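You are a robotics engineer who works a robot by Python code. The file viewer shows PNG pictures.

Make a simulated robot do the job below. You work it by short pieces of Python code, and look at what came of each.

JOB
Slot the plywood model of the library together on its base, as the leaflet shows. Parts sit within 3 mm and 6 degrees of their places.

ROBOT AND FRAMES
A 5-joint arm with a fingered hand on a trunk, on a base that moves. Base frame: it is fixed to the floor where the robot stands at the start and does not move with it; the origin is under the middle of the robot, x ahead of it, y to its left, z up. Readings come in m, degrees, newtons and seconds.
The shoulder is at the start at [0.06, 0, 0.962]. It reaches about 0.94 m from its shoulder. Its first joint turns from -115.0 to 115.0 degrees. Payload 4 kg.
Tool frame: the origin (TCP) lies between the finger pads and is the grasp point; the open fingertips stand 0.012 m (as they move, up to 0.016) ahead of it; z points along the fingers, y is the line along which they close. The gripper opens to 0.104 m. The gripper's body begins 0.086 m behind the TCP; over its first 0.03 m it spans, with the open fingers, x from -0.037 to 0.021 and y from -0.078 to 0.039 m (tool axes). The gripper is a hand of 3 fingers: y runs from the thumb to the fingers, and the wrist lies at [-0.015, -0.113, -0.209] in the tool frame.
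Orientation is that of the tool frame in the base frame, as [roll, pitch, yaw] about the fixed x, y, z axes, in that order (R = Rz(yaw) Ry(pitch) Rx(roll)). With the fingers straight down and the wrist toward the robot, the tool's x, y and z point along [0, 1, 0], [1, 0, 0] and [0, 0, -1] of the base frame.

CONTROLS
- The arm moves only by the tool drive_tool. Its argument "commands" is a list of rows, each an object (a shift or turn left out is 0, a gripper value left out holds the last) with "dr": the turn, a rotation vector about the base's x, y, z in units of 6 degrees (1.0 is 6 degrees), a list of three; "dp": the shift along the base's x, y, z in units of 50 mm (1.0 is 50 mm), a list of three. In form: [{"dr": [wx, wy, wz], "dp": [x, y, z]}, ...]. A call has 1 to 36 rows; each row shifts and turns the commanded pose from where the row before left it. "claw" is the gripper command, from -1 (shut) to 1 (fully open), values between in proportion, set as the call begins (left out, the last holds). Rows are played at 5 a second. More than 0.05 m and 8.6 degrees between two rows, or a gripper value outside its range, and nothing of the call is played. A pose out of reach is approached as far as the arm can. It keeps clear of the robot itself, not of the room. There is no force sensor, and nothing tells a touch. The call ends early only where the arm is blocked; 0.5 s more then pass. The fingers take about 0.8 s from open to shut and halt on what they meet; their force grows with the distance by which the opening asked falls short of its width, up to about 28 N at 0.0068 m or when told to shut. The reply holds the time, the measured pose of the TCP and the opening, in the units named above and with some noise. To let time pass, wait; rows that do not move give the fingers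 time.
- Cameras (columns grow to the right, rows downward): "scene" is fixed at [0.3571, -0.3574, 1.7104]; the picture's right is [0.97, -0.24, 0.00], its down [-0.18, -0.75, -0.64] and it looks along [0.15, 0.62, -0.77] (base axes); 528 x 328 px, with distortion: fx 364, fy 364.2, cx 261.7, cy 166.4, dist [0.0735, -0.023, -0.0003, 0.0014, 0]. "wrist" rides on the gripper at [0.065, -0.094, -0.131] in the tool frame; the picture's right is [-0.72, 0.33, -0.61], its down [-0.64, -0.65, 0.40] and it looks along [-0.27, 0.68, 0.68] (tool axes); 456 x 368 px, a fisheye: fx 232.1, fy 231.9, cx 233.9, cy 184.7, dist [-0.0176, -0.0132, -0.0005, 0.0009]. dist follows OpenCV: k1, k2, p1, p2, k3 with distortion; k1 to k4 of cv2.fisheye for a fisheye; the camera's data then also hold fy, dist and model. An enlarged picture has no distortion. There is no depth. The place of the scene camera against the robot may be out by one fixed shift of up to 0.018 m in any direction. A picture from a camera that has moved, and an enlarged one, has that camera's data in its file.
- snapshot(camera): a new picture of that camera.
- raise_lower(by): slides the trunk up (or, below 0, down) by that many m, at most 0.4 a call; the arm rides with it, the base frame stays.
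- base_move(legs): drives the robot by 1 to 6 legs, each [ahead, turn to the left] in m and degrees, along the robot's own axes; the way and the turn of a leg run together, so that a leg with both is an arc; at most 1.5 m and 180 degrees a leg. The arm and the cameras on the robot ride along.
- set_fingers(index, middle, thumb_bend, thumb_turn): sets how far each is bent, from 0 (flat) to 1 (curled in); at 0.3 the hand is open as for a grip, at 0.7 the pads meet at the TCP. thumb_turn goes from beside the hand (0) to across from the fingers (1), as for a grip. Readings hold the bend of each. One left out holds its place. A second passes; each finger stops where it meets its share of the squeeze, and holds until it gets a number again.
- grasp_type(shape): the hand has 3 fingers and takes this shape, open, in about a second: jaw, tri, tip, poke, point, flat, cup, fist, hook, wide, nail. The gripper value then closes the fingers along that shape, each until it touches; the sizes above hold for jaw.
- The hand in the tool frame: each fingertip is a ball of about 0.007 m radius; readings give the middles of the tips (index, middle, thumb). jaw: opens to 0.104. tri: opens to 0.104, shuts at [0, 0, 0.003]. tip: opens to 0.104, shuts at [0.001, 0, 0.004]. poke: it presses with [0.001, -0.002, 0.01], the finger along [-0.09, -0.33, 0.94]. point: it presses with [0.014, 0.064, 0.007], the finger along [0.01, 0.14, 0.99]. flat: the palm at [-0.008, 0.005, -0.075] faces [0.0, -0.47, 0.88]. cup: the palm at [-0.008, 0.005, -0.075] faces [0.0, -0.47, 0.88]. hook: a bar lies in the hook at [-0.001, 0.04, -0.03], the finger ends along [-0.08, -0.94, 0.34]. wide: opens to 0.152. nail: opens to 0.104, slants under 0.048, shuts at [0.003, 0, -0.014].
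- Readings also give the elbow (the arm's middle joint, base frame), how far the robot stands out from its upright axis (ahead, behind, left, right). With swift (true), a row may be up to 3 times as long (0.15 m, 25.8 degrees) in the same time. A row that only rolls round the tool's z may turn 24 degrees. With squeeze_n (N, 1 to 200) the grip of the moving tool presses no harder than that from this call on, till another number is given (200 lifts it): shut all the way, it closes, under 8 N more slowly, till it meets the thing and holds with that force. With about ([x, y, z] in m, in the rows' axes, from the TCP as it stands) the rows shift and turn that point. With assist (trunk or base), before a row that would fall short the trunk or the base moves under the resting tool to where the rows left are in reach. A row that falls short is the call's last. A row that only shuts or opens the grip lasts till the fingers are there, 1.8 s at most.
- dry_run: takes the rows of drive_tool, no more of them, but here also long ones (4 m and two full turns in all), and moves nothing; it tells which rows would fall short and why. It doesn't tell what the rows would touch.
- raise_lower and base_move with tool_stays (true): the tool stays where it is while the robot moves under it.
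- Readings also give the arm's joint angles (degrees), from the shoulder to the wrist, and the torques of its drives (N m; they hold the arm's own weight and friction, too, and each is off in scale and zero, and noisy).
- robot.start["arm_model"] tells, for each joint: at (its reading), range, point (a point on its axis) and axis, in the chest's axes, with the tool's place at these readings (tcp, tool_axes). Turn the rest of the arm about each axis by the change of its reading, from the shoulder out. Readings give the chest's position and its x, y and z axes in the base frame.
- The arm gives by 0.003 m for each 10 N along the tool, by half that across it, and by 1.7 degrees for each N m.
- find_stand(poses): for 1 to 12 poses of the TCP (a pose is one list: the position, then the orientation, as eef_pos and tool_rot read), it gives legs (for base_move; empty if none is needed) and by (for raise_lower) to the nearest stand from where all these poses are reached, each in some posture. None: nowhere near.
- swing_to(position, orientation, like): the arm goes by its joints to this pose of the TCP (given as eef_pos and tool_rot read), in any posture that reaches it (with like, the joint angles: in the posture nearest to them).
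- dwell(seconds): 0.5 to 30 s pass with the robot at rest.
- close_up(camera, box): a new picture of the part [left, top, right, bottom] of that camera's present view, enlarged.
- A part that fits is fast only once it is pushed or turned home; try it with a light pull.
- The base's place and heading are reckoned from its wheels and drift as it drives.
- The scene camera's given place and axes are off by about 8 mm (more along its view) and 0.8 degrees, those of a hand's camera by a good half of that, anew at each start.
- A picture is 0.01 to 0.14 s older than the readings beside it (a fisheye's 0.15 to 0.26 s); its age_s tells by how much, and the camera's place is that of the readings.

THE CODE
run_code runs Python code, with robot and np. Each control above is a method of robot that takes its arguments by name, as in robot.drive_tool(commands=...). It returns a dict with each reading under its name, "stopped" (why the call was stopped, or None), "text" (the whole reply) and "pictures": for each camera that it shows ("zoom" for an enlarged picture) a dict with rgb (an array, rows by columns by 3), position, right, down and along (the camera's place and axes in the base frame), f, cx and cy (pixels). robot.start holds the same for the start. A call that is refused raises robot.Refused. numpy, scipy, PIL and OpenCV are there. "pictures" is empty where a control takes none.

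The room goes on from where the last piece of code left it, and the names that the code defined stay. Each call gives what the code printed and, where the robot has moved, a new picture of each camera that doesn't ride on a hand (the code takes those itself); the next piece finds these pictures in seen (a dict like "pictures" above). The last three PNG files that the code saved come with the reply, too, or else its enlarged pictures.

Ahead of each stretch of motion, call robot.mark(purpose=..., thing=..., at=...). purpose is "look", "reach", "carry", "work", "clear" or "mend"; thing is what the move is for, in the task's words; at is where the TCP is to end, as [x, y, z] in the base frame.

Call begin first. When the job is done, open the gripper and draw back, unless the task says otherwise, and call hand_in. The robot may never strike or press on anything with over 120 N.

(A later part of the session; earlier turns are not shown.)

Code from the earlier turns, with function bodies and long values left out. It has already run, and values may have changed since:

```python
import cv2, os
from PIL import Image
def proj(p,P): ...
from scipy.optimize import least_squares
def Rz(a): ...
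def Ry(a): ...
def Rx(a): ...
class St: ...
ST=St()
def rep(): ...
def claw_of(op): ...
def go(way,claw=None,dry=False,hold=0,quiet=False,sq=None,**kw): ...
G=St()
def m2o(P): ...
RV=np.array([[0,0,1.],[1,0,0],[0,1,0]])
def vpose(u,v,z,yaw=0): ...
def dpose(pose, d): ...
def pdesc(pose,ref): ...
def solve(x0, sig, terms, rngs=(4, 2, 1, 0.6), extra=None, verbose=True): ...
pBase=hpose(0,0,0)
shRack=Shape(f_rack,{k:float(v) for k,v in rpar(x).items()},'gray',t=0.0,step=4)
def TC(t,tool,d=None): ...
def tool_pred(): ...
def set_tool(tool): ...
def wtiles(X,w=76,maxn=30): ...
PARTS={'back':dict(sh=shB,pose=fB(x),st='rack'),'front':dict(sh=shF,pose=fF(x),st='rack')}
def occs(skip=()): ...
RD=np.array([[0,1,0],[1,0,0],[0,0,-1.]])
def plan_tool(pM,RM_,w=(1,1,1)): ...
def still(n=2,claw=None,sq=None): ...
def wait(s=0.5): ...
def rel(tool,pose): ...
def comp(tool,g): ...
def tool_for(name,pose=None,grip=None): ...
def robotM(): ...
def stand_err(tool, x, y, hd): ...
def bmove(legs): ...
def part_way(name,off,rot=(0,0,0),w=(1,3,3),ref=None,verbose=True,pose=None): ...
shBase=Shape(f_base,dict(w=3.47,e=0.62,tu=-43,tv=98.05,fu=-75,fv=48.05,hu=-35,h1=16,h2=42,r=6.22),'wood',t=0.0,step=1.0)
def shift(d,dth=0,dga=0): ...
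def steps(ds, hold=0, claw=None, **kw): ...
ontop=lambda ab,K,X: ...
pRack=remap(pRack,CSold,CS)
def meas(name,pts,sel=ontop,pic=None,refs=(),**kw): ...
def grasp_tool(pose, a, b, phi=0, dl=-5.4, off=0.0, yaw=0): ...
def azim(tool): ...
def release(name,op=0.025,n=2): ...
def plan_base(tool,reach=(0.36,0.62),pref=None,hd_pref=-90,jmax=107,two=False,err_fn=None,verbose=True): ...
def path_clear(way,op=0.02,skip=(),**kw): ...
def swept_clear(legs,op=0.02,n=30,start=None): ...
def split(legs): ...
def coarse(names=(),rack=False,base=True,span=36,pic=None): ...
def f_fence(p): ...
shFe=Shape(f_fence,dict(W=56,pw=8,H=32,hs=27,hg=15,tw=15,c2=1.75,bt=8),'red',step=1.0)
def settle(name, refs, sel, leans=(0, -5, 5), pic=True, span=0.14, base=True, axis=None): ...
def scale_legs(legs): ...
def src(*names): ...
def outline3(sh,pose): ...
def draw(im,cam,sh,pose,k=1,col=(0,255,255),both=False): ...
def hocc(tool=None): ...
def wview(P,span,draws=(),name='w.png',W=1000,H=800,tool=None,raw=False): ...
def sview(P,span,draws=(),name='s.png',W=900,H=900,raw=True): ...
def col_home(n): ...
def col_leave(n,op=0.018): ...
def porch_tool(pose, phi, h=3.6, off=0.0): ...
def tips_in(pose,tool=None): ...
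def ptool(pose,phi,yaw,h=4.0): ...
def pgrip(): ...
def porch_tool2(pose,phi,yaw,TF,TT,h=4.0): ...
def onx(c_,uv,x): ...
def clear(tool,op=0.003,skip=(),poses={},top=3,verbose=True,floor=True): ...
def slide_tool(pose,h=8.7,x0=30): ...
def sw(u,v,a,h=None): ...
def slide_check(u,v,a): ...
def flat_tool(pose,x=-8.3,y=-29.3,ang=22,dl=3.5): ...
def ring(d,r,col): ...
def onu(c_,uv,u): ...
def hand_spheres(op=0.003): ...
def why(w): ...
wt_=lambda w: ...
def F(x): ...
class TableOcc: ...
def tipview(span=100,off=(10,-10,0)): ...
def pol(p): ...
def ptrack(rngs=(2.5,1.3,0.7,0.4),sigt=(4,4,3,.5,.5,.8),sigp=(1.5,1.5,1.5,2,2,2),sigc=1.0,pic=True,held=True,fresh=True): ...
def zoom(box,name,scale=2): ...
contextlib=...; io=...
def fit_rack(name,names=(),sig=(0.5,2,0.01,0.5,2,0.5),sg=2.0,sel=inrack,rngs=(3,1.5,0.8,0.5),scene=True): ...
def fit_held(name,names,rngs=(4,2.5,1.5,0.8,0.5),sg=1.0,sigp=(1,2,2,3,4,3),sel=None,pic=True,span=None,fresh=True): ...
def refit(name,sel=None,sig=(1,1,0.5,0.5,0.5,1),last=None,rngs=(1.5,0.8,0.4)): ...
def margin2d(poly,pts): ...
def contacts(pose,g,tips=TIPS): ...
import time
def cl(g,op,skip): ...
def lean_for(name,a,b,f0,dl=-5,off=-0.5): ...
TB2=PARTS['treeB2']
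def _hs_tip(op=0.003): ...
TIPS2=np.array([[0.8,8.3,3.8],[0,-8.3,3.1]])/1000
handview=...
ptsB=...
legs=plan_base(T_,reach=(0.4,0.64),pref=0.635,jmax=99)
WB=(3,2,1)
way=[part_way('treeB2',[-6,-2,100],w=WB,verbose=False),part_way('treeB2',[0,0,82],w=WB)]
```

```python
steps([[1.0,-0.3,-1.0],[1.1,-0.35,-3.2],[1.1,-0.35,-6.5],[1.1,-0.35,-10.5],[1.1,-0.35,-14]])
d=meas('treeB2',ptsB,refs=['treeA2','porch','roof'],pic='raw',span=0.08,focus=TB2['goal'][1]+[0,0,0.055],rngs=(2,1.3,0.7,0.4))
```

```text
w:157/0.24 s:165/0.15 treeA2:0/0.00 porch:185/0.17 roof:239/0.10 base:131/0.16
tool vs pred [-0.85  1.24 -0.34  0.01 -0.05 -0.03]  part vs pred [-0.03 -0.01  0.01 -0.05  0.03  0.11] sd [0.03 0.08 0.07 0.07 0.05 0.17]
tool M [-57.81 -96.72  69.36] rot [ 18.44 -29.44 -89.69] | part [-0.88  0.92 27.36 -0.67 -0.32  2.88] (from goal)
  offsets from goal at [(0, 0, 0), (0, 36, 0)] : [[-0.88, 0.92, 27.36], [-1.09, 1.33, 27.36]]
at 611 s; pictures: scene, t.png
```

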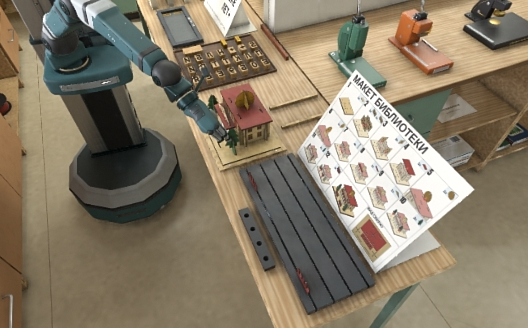

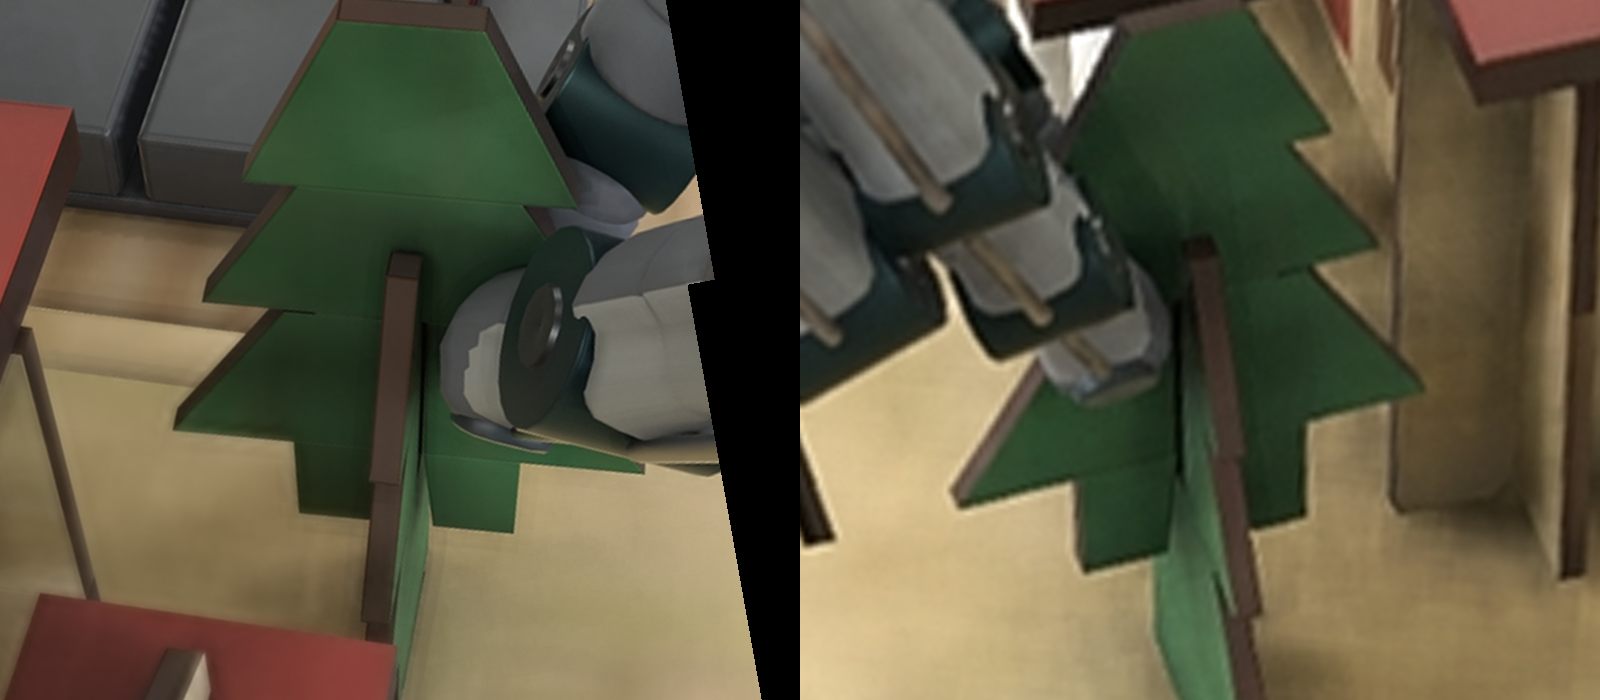

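```python
steps([[0.6,-0.9,-2.5],[0.7,-1.0,-7.5],[0.7,-1.0,-13.5],[0.7,-1.0,-19.5],[0.7,-1.0,-23.5],[0.7,-1.0,-25.3]])
d=meas('treeB2',ptsB,refs=['treeA2','porch','roof'],pic='raw',span=0.11,focus=TB2['goal'][1]+[0,0,0.035],rngs=(2,1.3,0.7,0.4))
```

```text
w:118/0.23 s:152/0.20 treeA2:0/0.00 porch:134/0.27 roof:195/0.24 base:64/0.25
tool vs pred [ 0.19 -0.02 -0.58  0.05 -0.03  0.01]  part vs pred [ 0.01  0.01  0.01 -0.15 -0.04  0.35] sd [0.04 0.1  0.09 0.12 0.09 0.26]
tool M [-56.93 -97.74  43.48] rot [ 18.51 -29.41 -89.69] | part [ 0.06 -0.07  1.51 -0.76 -0.38  3.24] (from goal)
  offsets from goal at [(0, 0, 0), (0, 36, 0)] : [[0.06, -0.07, 1.51], [-0.19, 0.4, 1.51]]
at 613 s; pictures: scene, t.png
```

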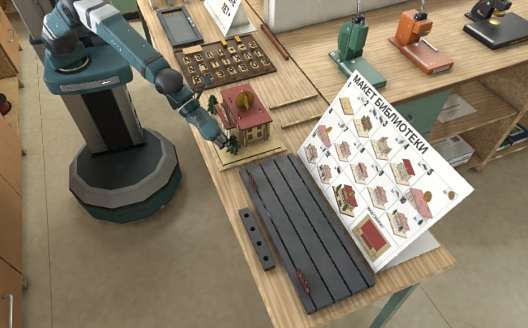

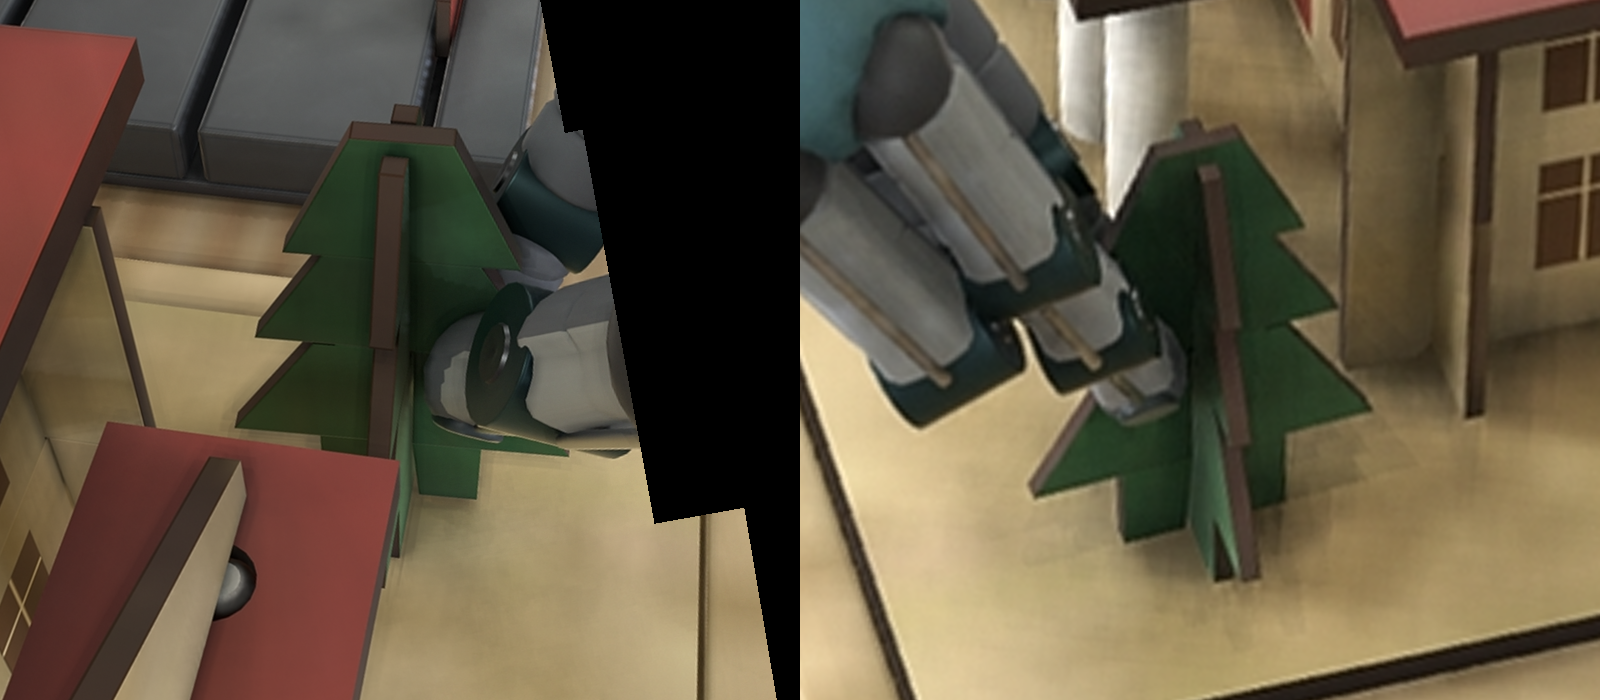

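```python
steps([[0,0.35,-2.0]],hold=1)
release('crosswise tree',op=0.015,n=2);TB2['st']='placed';TB2['pose']=dpose(TB2['goal'],[0,0,0,0,0,2])
way=[shift([-15,0,13]),shift([-36,-2,40]),shift([-52,-10,72])]
if path_clear(way,0.014,blend=0.012)>1.2:
    go(way,v=0.028,blend=0.012);wait()
    settle('treeB2',['porch','roof'],ontop,leans=(0,),pic=False)
    settle('treeA2',['porch','roof'],ontop,leans=(0,),pic=False)
    c=wview((-43,-98,35),140,draws=['treeA2','treeB2'],name='w.png',W=700,H=700)
    c=sview((-43,-98,35),110,draws=['treeA2','treeB2'],name='s.png',W=600,H=600)
```

```text
arm path hand clearance (4.9, [-60.0, -97.0, 44.0]) part None largest u -60
t 616.7 p [0.3804 0.3015 0.9863] dp(mm) [ 3.55  2.71 -3.22] dR [-0.03  0.54  0.63] open 0.0178 J [-29.1, 39.2, 66.4, 22.1, 40.1] tq [0.19, -22.11, -8.78, -0.84, -0.14] chest [-0.0033, 1.0282, 0.9643]
porch:136/0.06 roof:188/0.29 base:221/0.13
tool moved vs prediction [-0.71 -0.23 -0.18 -0.09 -0.01  0.2 ] sd [0.05 0.06 0.06 0.03 0.02 0.02] 
 tool in M [-109.64 -107.62  113.31] rot [ 17.63 -30.33 -93.09]
treeB2 scores [133] from goal [ 0.16 -0.99  0.22 -1.36 -0.05  0.23]
porch:208/0.12 roof:254/0.20 base:349/0.11
tool moved vs prediction [ 0.08 -0.03  0.08 -0.05  0.05  0.02] sd [0.04 0.06 0.05 0.03 0.02 0.02] 
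 tool in M [-109.56 -107.65  113.38] rot [ 17.55 -30.33 -93.06]
treeA2 scores [110] from goal [-0.05 -0.17 -0.14  0.35  0.05  0.7 ]
at 617 s; pictures: scene, w.png, s.png
```

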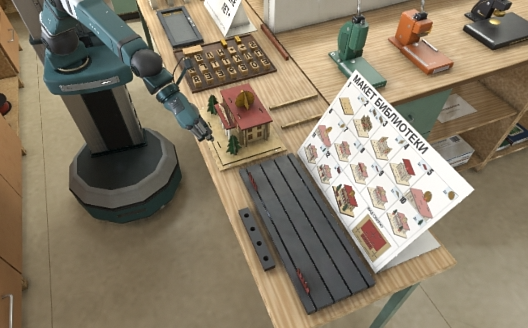

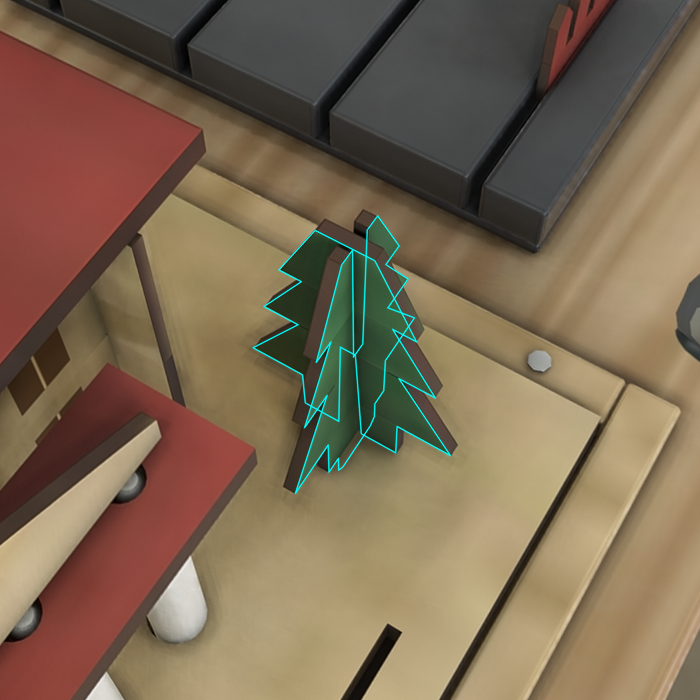

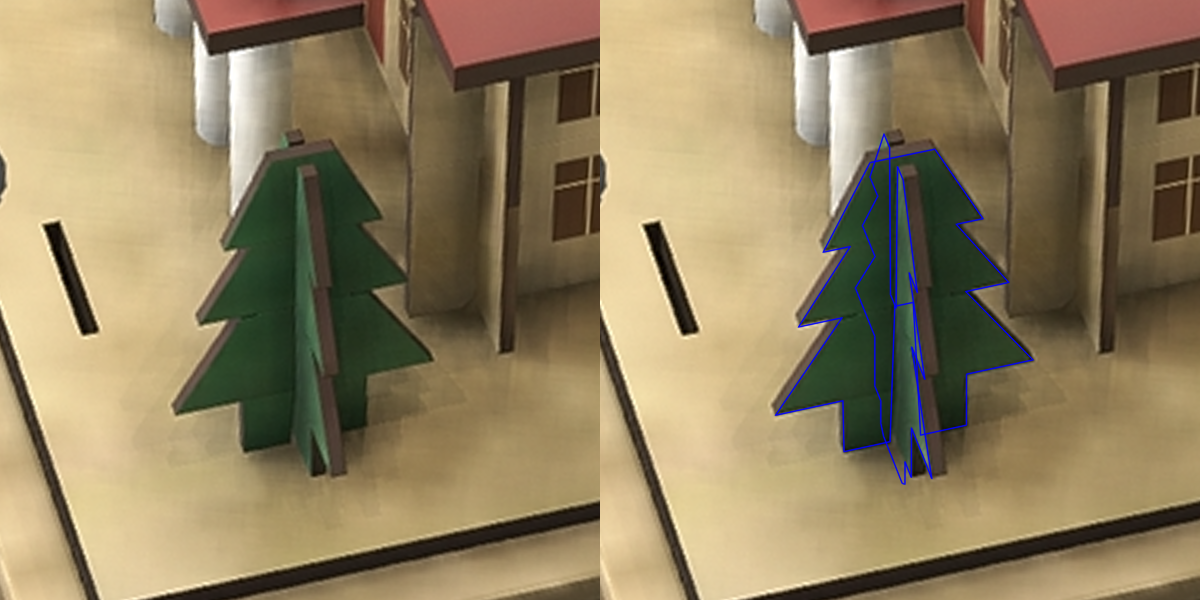

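```python
F1,F2=PARTS['fence1'],PARTS['fence2'];GL,GR=vpose(-75,48.05,0),vpose(-75,-48.05,0)
polyF=f_fence(shFe.par)[0]
t0=time.time()
for nm,goal in(('L',GL),('R',GR)):
    best=[]
    for phi in range(-60,61,10):
        for a0 in(-24,-12,0,12,24):
            for b0 in(12,23):
                g=grasp_tool(goal,0,0,phi,-6);c0=contacts(goal,g,TIPS2).mean(0);g=grasp_tool(goal,a0-c0[0],b0-c0[1],phi,-6)
                best.append((min(cl(g,0.008,[]),cl((g[0],g[1]+[0,0,0.009]),0.003,[])),phi,a0,b0))
    best.sort(reverse=True);print(nm,best[:5])
def end_tool(pose,b,phi,dl=0,a=0.0,off=0.0):
    # fingers close along the plate's width; the hand leans toward the plate's front by phi
    R=pose[0]@RV.T@Rz(-90)@Rx(phi)@Ry(dl)@RD
    return (R,pose[1]+pose[0]@np.array([a,b,off])/1000-R@np.array([0,0,0.0032]))
for phi in(25,32,40):
  for dl in(0,-5):
    for nm,pose,sk in(('pick1',F1['pose'],'fence1'),('pick2',F2['pose'],'fence2'),('L',GL,''),('R',GR,'')):
        g=end_tool(pose,20,phi,dl);f=io.StringIO()
        with contextlib.redirect_stdout(f):clear(g,0.068,skip=[sk],top=2);clear((g[0],g[1]+[0,0,0.012]),0.056,skip=[sk],top=2)
        print(phi,dl,nm,np.round(azim(g),1),f.getvalue().replace('\n',' ').replace('clearance',''))
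print(time.time()-t0)
```

```text
L [(-5.5, -10, 24, 23), (-5.6, -10, 24, 12), (-6.0, 60, 24, 12), (-6.1, 60, 12, 12), (-6.1, 60, 0, 12)]
R [(-5.0, 10, -12, 23), (-8.2, 10, -12, 12), (-8.4, 0, -24, 23), (-8.5, -10, -24, 23), (-8.7, -30, -24, 12)]
25 0 pick1 [-60.8  43.6]    [(5.7, 'rack', 'thumb0'), (23.6, 'apron', 'thumb0')]    [(17.7, 'rack', 'thumb0'), (35.6, 'apron', 'thumb0')] 
25 0 pick2 [-60.7  43.5]    [(6.1, 'rack', 'index0'), (24.0, 'apron', 'index0')]    [(18.1, 'rack', 'index0'), (36.0, 'apron', 'index0')] 
25 0 L [-60.7  43.6]    [(2.7, 'treeB1', 'thumb0'), (12.6, 'base', 'index0')]    [(9.0, 'treeB1', 'thumb0'), (23.1, 'treeA1', 'thumb0')] 
25 0 R [-60.7  43.6]    [(4.2, 'treeB2', 'index0'), (12.6, 'base', 'index0')]    [(10.0, 'treeB2', 'index0'), (22.1, 'treeA2', 'index0')] 
25 -5 pick1 [-64.9  47.7]    [(2.4, 'rack', 'thumb0'), (20.3, 'apron', 'thumb0')]    [(14.9, 'rack', 'thumb0'), (32.8, 'apron', 'thumb0')] 
25 -5 pick2 [-64.9  47.5]    [(2.9, 'rack', 'thumb0'), (20.8, 'apron', 'thumb0')]    [(15.3, 'rack', 'thumb0'), (33.2, 'apron', 'thumb0')] 
25 -5 L [-64.9  47.7]    [(0.3, 'treeB1', 'thumb0'), (9.3, 'base', 'thumb0')]    [(8.2, 'treeB1', 'thumb0'), (21.7, 'base', 'thumb0')] 
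25 -5 R [-64.9  47.7]    [(6.6, 'treeB2', 'index0'), (9.3, 'base', 'thumb0')]    [(11.0, 'treeB2', 'index0'), (21.7, 'base', 'thumb0')] 
32 0 pick1 [-55.   47.3]    [(5.7, 'rack', 'thumb0'), (23.6, 'apron', 'thumb0')]    [(17.8, 'rack', 'thumb0'), (35.7, 'apron', 'thumb0')] 
32 0 pick2 [-54.9  47.2]    [(6.2, 'rack', 'index0'), (24.1, 'apron', 'index0')]    [(18.2, 'rack', 'thumb0'), (36.1, 'apron', 'thumb0')] 
32 0 L [-54.9  47.4]    [(2.7, 'treeB1', 'thumb0'), (12.6, 'base', 'thumb0')]    [(9.1, 'treeB1', 'thumb0'), (23.2, 'treeA1', 'thumb0')] 
32 0 R [-54.9  47.4]    [(4.2, 'treeB2', 'index0'), (12.6, 'base', 'thumb0')]    [(10.2, 'treeB2', 'index0'), (22.1, 'treeA2', 'index0')] 
32 -5 pick1 [-59.6  50.9]    [(2.6, 'rack', 'thumb0'), (20.5, 'apron', 'thumb0')]    [(15.1, 'rack', 'thumb0'), (33.0, 'apron', 'thumb0')] 
32 -5 pick2 [-59.5  50.8]    [(3.1, 'rack', 'thumb0'), (21.0, 'apron', 'thumb0')]    [(15.5, 'rack', 'thumb0'), (33.4, 'apron', 'thumb0')] 
32 -5 L [-59.5  50.9]    [(0.2, 'treeB1', 'thumb0'), (9.5, 'base', 'thumb0')]    [(8.4, 'treeB1', 'thumb0'), (21.5, 'treeA1', 'thumb0')] 
32 -5 R [-59.5  50.9]    [(6.8, 'treeB2', 'index0'), (9.5, 'base', 'thumb0')]    [(11.3, 'treeB2', 'index0'), (22.0, 'base', 'thumb0')] 
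40 0 pick1 [-49.6  52.2]    [(5.8, 'rack', 'thumb0'), (23.7, 'apron', 'thumb0')]    [(17.8, 'rack', 'thumb0'), (35.7, 'apron', 'thumb0')] 
40 0 pick2 [-49.5  52.1]    [(6.2, 'rack', 'thumb0'), (24.1, 'apron', 'thumb0')]    [(18.2, 'rack', 'thumb0'), (36.1, 'apron', 'thumb0')] 
40 0 L [-49.5  52.3]    [(2.8, 'treeB1', 'thumb0'), (12.6, 'base', 'thumb0')]    [(9.1, 'treeB1', 'thumb0'), (23.2, 'treeA1', 'thumb0')] 
40 0 R [-49.5  52.3]    [(4.2, 'treeB2', 'index0'), (12.6, 'base', 'thumb0')]    [(10.5, 'treeB2', 'index0'), (22.1, 'treeA2', 'index0')] 
40 -5 pick1 [-54.5  55.3]    [(2.9, 'rack', 'thumb0'), (20.8, 'apron', 'thumb0')]    [(15.3, 'rack', 'thumb0'), (33.2, 'apron', 'thumb0')] 
40 -5 pick2 [-54.4  55.1]    [(3.4, 'rack', 'thumb0'), (21.3, 'apron', 'thumb0')]    [(15.8, 'rack', 'thumb0'), (33.7, 'apron', 'thumb0')] 
40 -5 L [-54.5  55.3]    [(0.0, 'treeB1', 'thumb0'), (9.8, 'base', 'thumb0')]    [(8.4, 'treeB1', 'thumb0'), (21.2, 'treeA1', 'thumb0')] 
40 -5 R [-54.5  55.3]    [(7.0, 'treeB2', 'index0'), (9.8, 'base', 'thumb0')]    [(11.5, 'treeB2', 'index0'), (22.2, 'base', 'thumb0')] 
8.83895230293274
at 617 s; pictures: none, as the robot has not moved
```

```python
gF=end_tool(F1['pose'],21.5,30,-0.7);print(azim(gF))
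legs=plan_base(gF,reach=(0.45,0.62),pref=0.58,hd_pref=-92,jmax=99)
robot.mark(purpose='reach',thing='fence',at=list(map(float,m2o(gF[1]))))
if swept_clear(legs,0.018)>20:
    bmove(scale_legs(legs));print(stand_err(gF,*robotM()))
    wh=plan_tool(gF[1]+[-0.012,0,0.042],gF[0])[0]
    if path_clear([wh],0.074)>15:
        go([wh],claw=claw_of(0.072),sq=8,v=0.03);wait()
        tool=coarse(['fence1','fence2'],rack=True,base=True,span=18)
        print(stand_err(gF,*robotM()),ST.r['opening'],ST.r['fingertips'],ST.r['bend'])
        handview(span=150,off=(0,0,-15),draws=['fence1'])
```

```text
(np.float64(-57.176102181898024), np.float64(46.71228613586556))
legs [[0.216, 0.672]] cost 0.01 from [ -0.451   0.641 -94.64 ] to [ -0.467   0.426 -93.967] err,reach,J1 [  0.      0.578 -37.17 ] margins leg/table/back [0.623, 0.103, 0.193]
   drive hand clearance (59.2, [-110.0, -115.0, 113.0]) part None largest u -110
base planned [ -0.4675   0.4238 -93.9674] reckoned [ -0.4695   0.4266 -94.4219]
t 619.6 p [0.376  0.0874 0.986 ] dp(mm) [ 3.48  1.76 -3.52] dR [-0.03  0.44  0.51] open 0.0178 J [-29.1, 39.2, 66.3, 22.4, 40.2] tq [0.13, -22.52, -8.89, -0.81, -0.1] chest [-0.0104, 0.8136, 0.9648]
(np.float64(-0.15220930135910749), np.float64(0.5805887358038985), np.float64(-37.77708303224736))
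   arm path hand clearance (31.2, [-48.0, -235.0, 65.0]) part None largest u -48
t 621.8 p [0.449  0.1775 0.9387] dp(mm) [ 4.22  2.89 -2.78] dR [0.11 0.56 0.72] open 0.0693 J [-37.4, 37.2, 75.3, 20.6, 42.8] tq [-0.19, -21.32, -8.73, -0.72, -0.12] chest [-0.0103, 0.8136, 0.9648]
coarse shift [ 3. 12.  0.] peak 844 next 805
fence1:0/0.00 fence2:0/0.00 rack:917/0.63 base:0/0.00
tool moved vs prediction [-0.03 -1.65  0.57  0.02 -0.09 -0.15] sd [0.14 1.37 0.39 0.08 0.13 0.04] 
 tool in M [ -45.21 -224.85   65.92] rot [ 22.47 -24.05 -88.32]
(np.float64(0.7259277768140606), np.float64(0.587832407454138), np.float64(-36.961785871328146)) 0.0693 [[0.0002, 0.0439, 0.0043], [-0.0093, -0.0036, -0.0471], [-0.0002, -0.0445, 0.0025]] [0.42, 0.93, 0.44, 1.0]
at 622 s; pictures: scene, t.png
```

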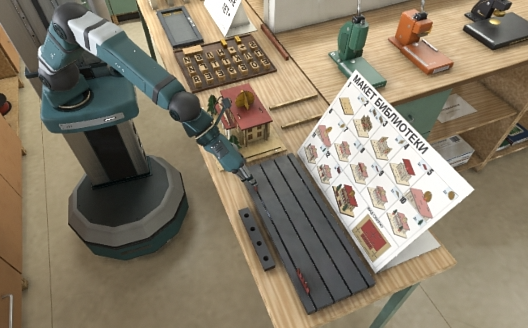

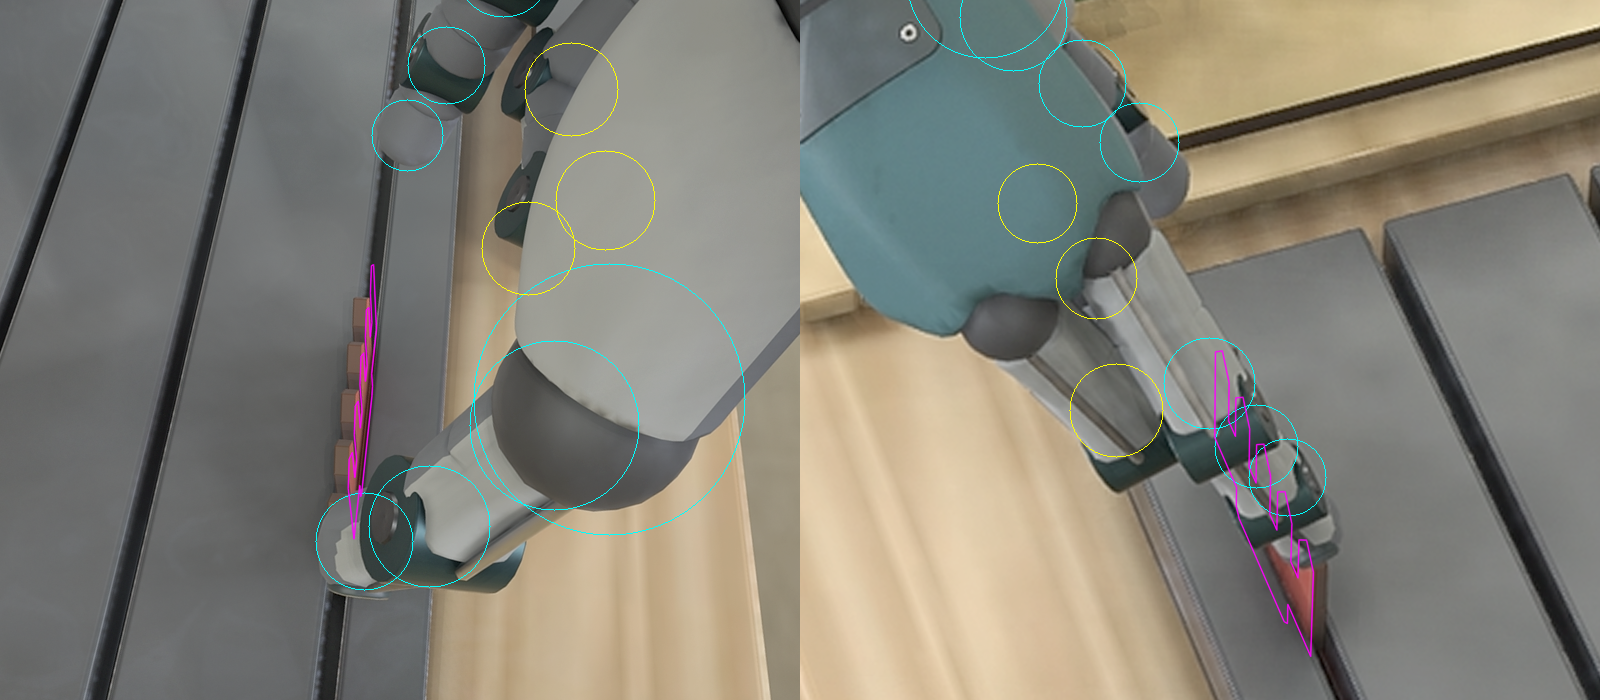

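```python
t=tool_pred();set_tool((t[0],t[1]+np.array([0,-0.0103,0])))
w=robot.snapshot(camera='wrist')['pictures']['wrist'];im=cv2.resize(w['rgb'],None,fx=2.5,fy=2.5,interpolation=cv2.INTER_CUBIC);c=TC(w,tool_pred())
for sh,ps in((shRack,pRack),(F1['sh'],F1['pose']),(F2['sh'],F2['pose']),(shBase,pBase)):
    for uv in proj(c,outline3(sh,ps))[::2]:
        if 0<uv[0]<456 and 0<uv[1]<368:cv2.circle(im,(int(uv[0]*2.5+0.75),int(uv[1]*2.5+0.75)),1,(0,255,255),-1)
Image.fromarray(im).save('w.png')
print(shRack.par,shRack.t,pRack);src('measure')
```

```text
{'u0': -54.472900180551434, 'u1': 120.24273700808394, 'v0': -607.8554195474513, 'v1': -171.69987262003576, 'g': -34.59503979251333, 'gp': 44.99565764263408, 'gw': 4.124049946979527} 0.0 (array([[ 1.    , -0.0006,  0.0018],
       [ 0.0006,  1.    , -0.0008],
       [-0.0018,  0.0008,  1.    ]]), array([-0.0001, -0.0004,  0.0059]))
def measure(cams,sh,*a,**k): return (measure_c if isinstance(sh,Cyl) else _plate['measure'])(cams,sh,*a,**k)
at 622 s; pictures: w.png
```

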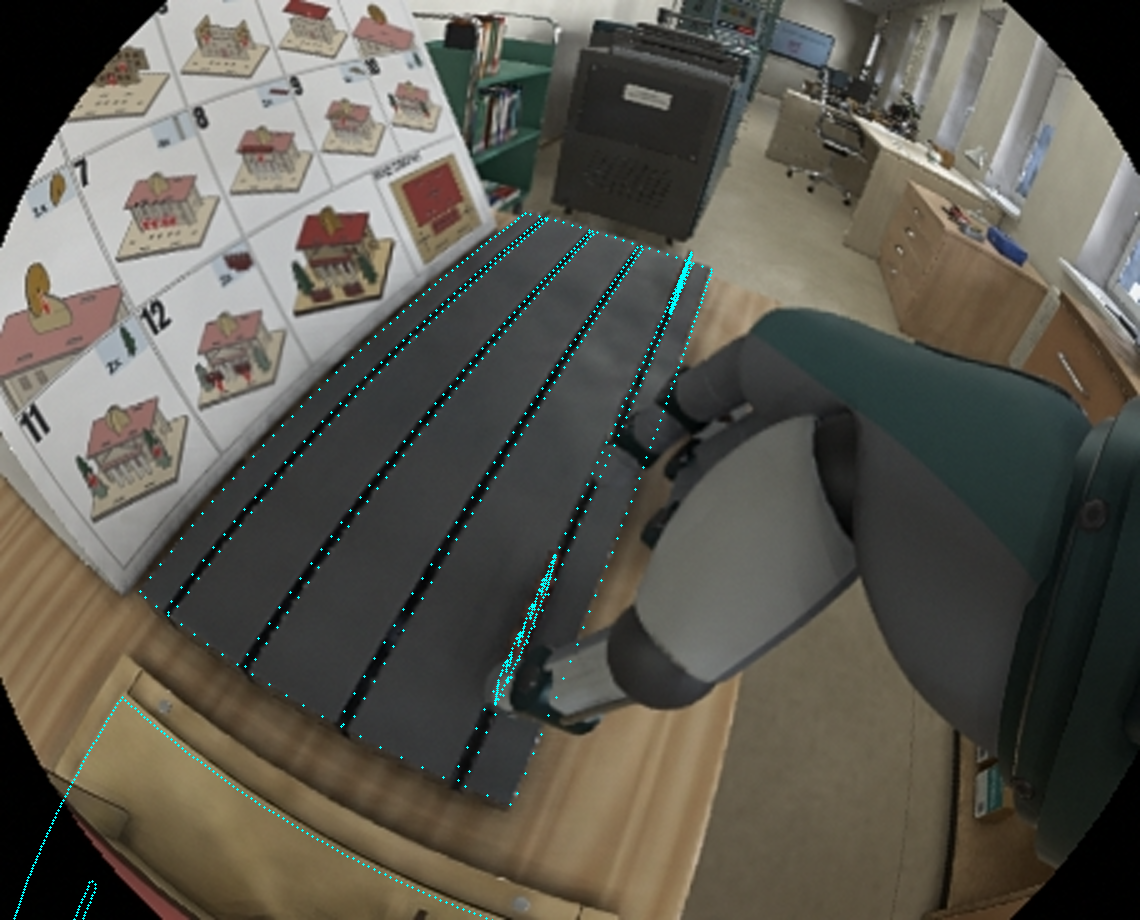

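```python
def loc_rack(rngs=(3,2,1.2,0.7,0.5),sig=(3,3,3,.4,.4,.6),apply=True,extra=()):
    tp0=tool_pred();X=outline3(shRack,pRack);wt=wtiles(X[(X[:,0]<0.07)&(X[:,1]>tp0[1][1]-0.25)],w=90,maxn=16);oc=occs()+hocc()+list(extra)
    T=[dict(name='rack',tiles=wt,cam=lambda x,t:TC(t,dpose(tp0,x)),sh=shRack,pose=lambda x:pRack,thr=3,occ=oc)]
    x,sd=solve(np.zeros(6),sig,T,rngs=rngs);tool=dpose(tp0,x);print('moved',x.round(2),'sd',sd.round(2),'tool',(tool[1]*1000).round(2))
    if apply:set_tool(tool)
    ST.wt=wt;return tool
tool=loc_rack()
print(stand_err(gF,*robotM()),tips_in(F1['pose']))
handview(span=110,off=(8,0,-22),draws=['fence1'])
```

```text
rack:857/0.42
moved [-0.13 -0.31 -0.09  0.1  -0.08  0.04] sd [0.06 0.06 0.21 0.03 0.07 0.02] tool [ -45.33 -235.45   65.83]
(np.float64(-0.04840644435861918), np.float64(0.5788178713943335), np.float64(-37.582006794122634)) [[-44.2  63.6  -9.2]
 [  4.2 102.9 -42.4]
 [ 44.2  63.9  -9.2]]
at 622 s; pictures: t.png
```

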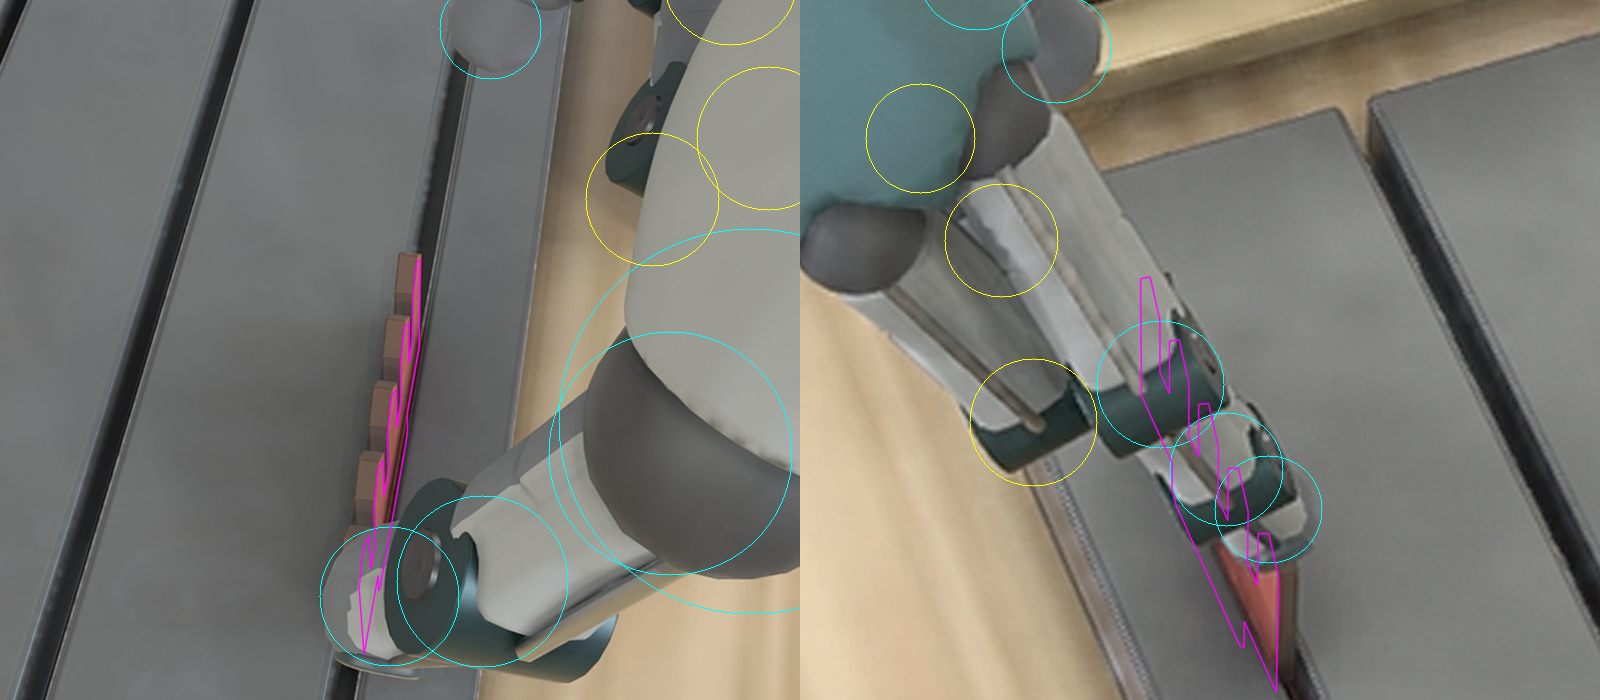

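```python
ph=least_squares(lambda f:stand_err(end_tool(F1['pose'],21.5,f[0],-0.7),*robotM())[0],[30.]).x[0];gF=end_tool(F1['pose'],21.5,ph,-0.7);print(ph)
w2_,e=plan_tool(gF[1],gF[0],(2,1,3));print(e)
way=[(w2_[0]+Rz(G.a)@[-0.002,0,0.018],w2_[1],w2_[2]),w2_]
if path_clear(way,0.066,blend=0.008)>2.5:
    go(way,v=0.018,blend=0.008,quiet=True,claw=claw_of(0.066));wait()
    tool=loc_rack(rngs=(2,1.2,0.7,0.5));print((tool[1]-gF[1])*1000,tips_in(F1['pose']),ST.r['fingertips'])
    handview(span=90,off=(0,0,0),draws=['fence1'])
```

```text
30.046766397605644
[ 0.0001 -0.0004  0.0001]
   arm path hand clearance (5.5, [-37.0, -235.0, 27.0]) part None largest u -36
rack:808/0.41
moved [ 0.3   0.08  0.71  0.06  0.06 -0.14] sd [0.03 0.04 0.15 0.02 0.05 0.01] tool [ -35.88 -235.12   24.05]
[0.3033 0.0767 0.709 ] [[-39.6  21.6  -0.6]
 [  4.3  61.1 -32.9]
 [ 41.9  21.    1.2]] [[-0.001, 0.0397, 0.0038], [-0.0093, -0.0036, -0.0471], [0.0001, -0.0418, 0.0042]]
at 624 s; pictures: scene, t.png
```

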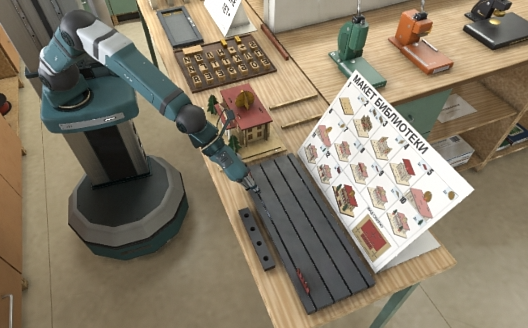

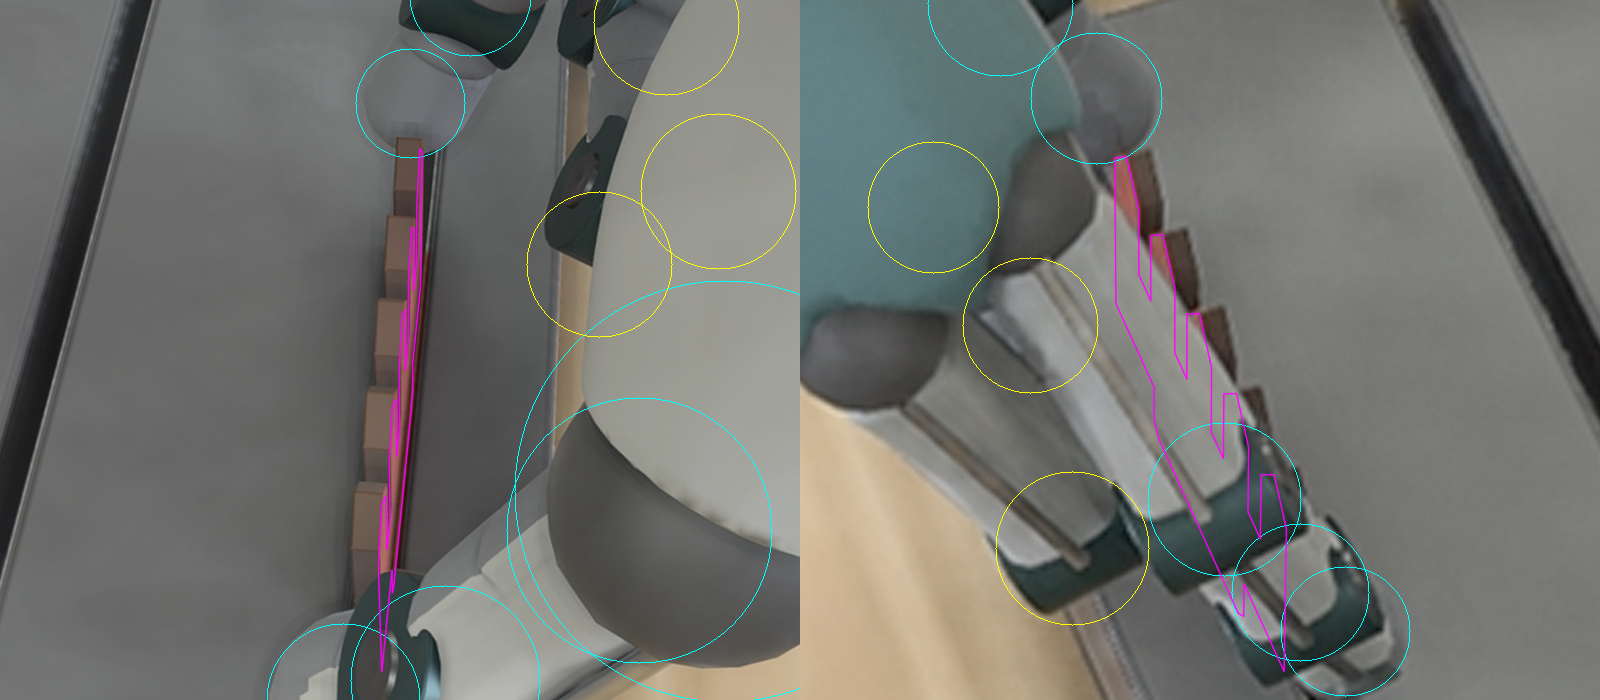

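```python
def endview(F):
    tool=tool_pred();Tp=tips_in(F['pose']);ims=[]
    for k,r in((0,7.0),(2,7.7)):
        Xm=F['pose'][1]+F['pose'][0]@np.array([Tp[k,0],Tp[k,1],0])/1000
        c=wview(Xm*1000,40,name=None,W=600,H=600);im=np.clip(255*(c['rgb']/255.)**0.6,0,255).astype(np.uint8)
        uv=proj(c,Xm)[0];rp=r/1000*c['f']/((Xm-c['position'])@c['along']);cv2.circle(im,tuple(int(round(a)) for a in uv),int(rp),(0,255,255),1);cv2.drawMarker(im,tuple(int(round(a)) for a in uv),(0,255,255),0,20)
        for z in(-1.5,1.5):
            U=proj(c,F['pose'][1]+np.array([[np.sign(Tp[k,0])*28,b,z] for b in(5,27)]+[[np.sign(Tp[k,0])*24,32,z]])/1000@F['pose'][0].T);cv2.polylines(im,[U.round().astype(np.int32)],False,(255,0,255),1)
        ims.append(im)
    Image.fromarray(np.hstack(ims)).save('t.png')
endview(F1)
```

```text
at 624 s; pictures: t.png
```

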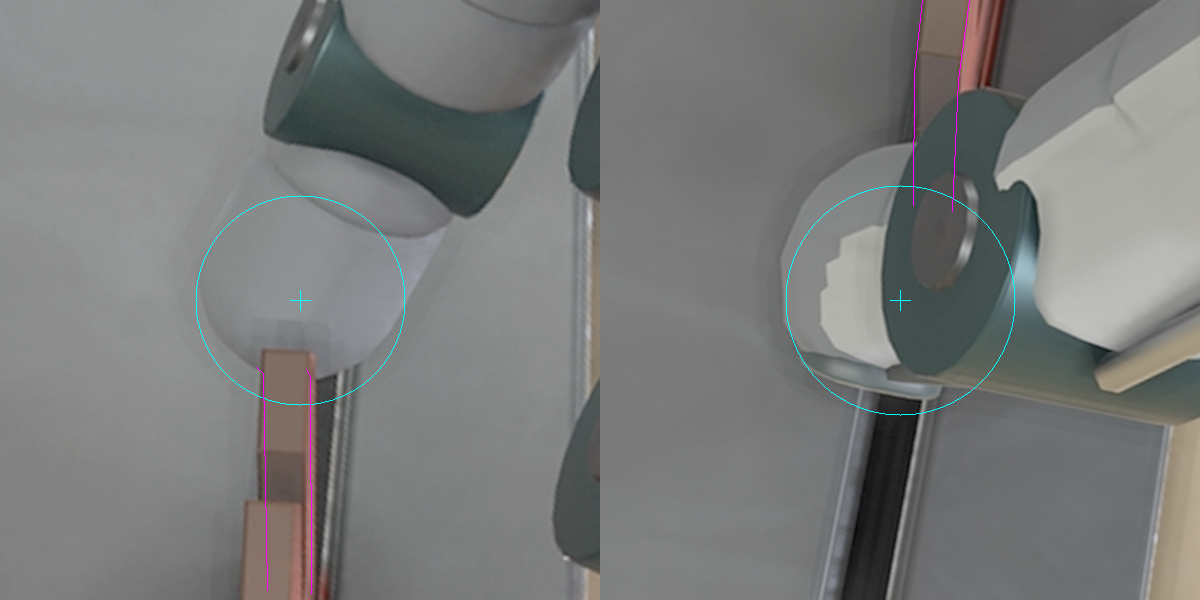

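```python
F1['goal']=GR;F2['goal']=GL;F1['ref']=F2['ref']=(0,-8,0)
still(4,claw=claw_of(0.050),sq=5);F1['grip']=rel(tool_pred(),F1['pose']);F1['st']='held'
print(ST.r['opening'],ST.r['bend'],ST.r['fingertips'],tips_in(F1['pose']))
robot.mark(purpose='carry',thing='fence',at=list(map(float,m2o(tool_for('fence1')[1]))))
steps([[0,0,1.5],[0,0,4]]);wait();print(ST.r['opening'],ST.r['fingertips'])
F1['pose']=comp(tool_pred(),F1['grip'])
handview(span=100,off=(0,0,0),draws=['fence1'])
```

```text
0.0513 [0.51, 0.98, 0.5, 1.0] [[0.0001, 0.0314, 0.0043], [-0.0098, -0.0049, -0.0538], [0.0006, -0.0352, 0.0022]] [[-31.3  21.6   0.7]
 [  5.7  66.6 -36.6]
 [ 35.3  23.    0.6]]
0.0513 [[0.0001, 0.0314, 0.0043], [-0.0088, -0.0037, -0.0571], [0.0006, -0.0352, 0.0022]]
at 627 s; pictures: scene, t.png
```

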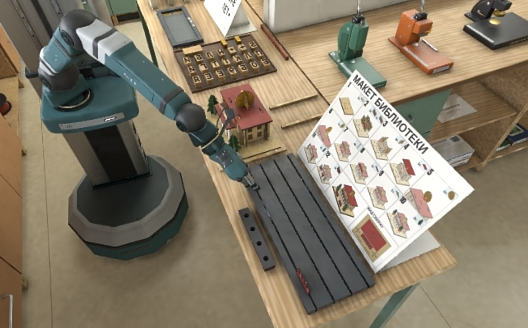

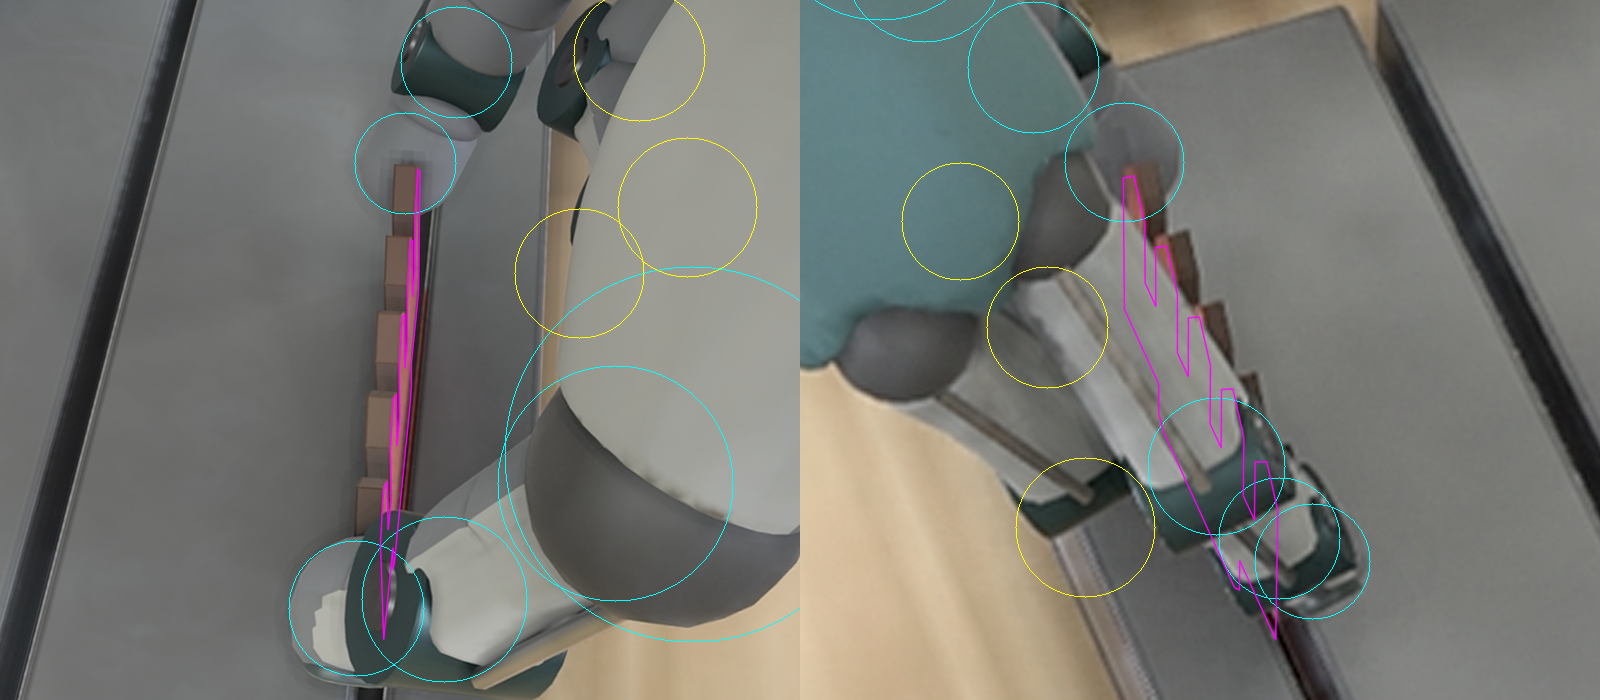

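```python
steps([[0,0,3],[0,0,9],[-1,0,17],[-6,0,27],[-17,0,35],[-30,0,40],[-38,0,42]]);rep();wait()
F1['pose']=comp(tool_pred(),F1['grip'])
tool=loc_rack(rngs=(2,1.2,0.7,0.5));F1['pose']=comp(tool_pred(),F1['grip'])
c1=wview(F1['pose'][1]*1000+[0,0,12],80,name=None,W=700,H=900);c2=sview(F1['pose'][1]*1000+[0,0,12],80,name=None,W=700,H=900)
ims=[]
for c in(c1,c2):
    im=c['rgb'].copy();draw(im,c,shFe,F1['pose']);ims+=[c['rgb'][:,130:570],im[:,130:570]]
Image.fromarray(np.hstack(ims)).save('t.png')
```

```text
t 628.7 p [0.4206 0.1752 0.9428] dp(mm) [ 4.63  1.99 -2.2 ] dR [-0.01  0.6   0.75] open 0.0513 J [-35.4, 34.1, 79.8, 19.0, 42.8] tq [0.38, -20.47, -8.88, -0.69, -0.16] chest [-0.0097, 0.8138, 0.9646]
rack:867/0.28
moved [-0.44 -0.69  1.41 -0.24  0.28  0.24] sd [0.05 0.08 0.26 0.03 0.07 0.02] tool [ -74.32 -235.81   71.46]
at 629 s; pictures: scene, t.png
```

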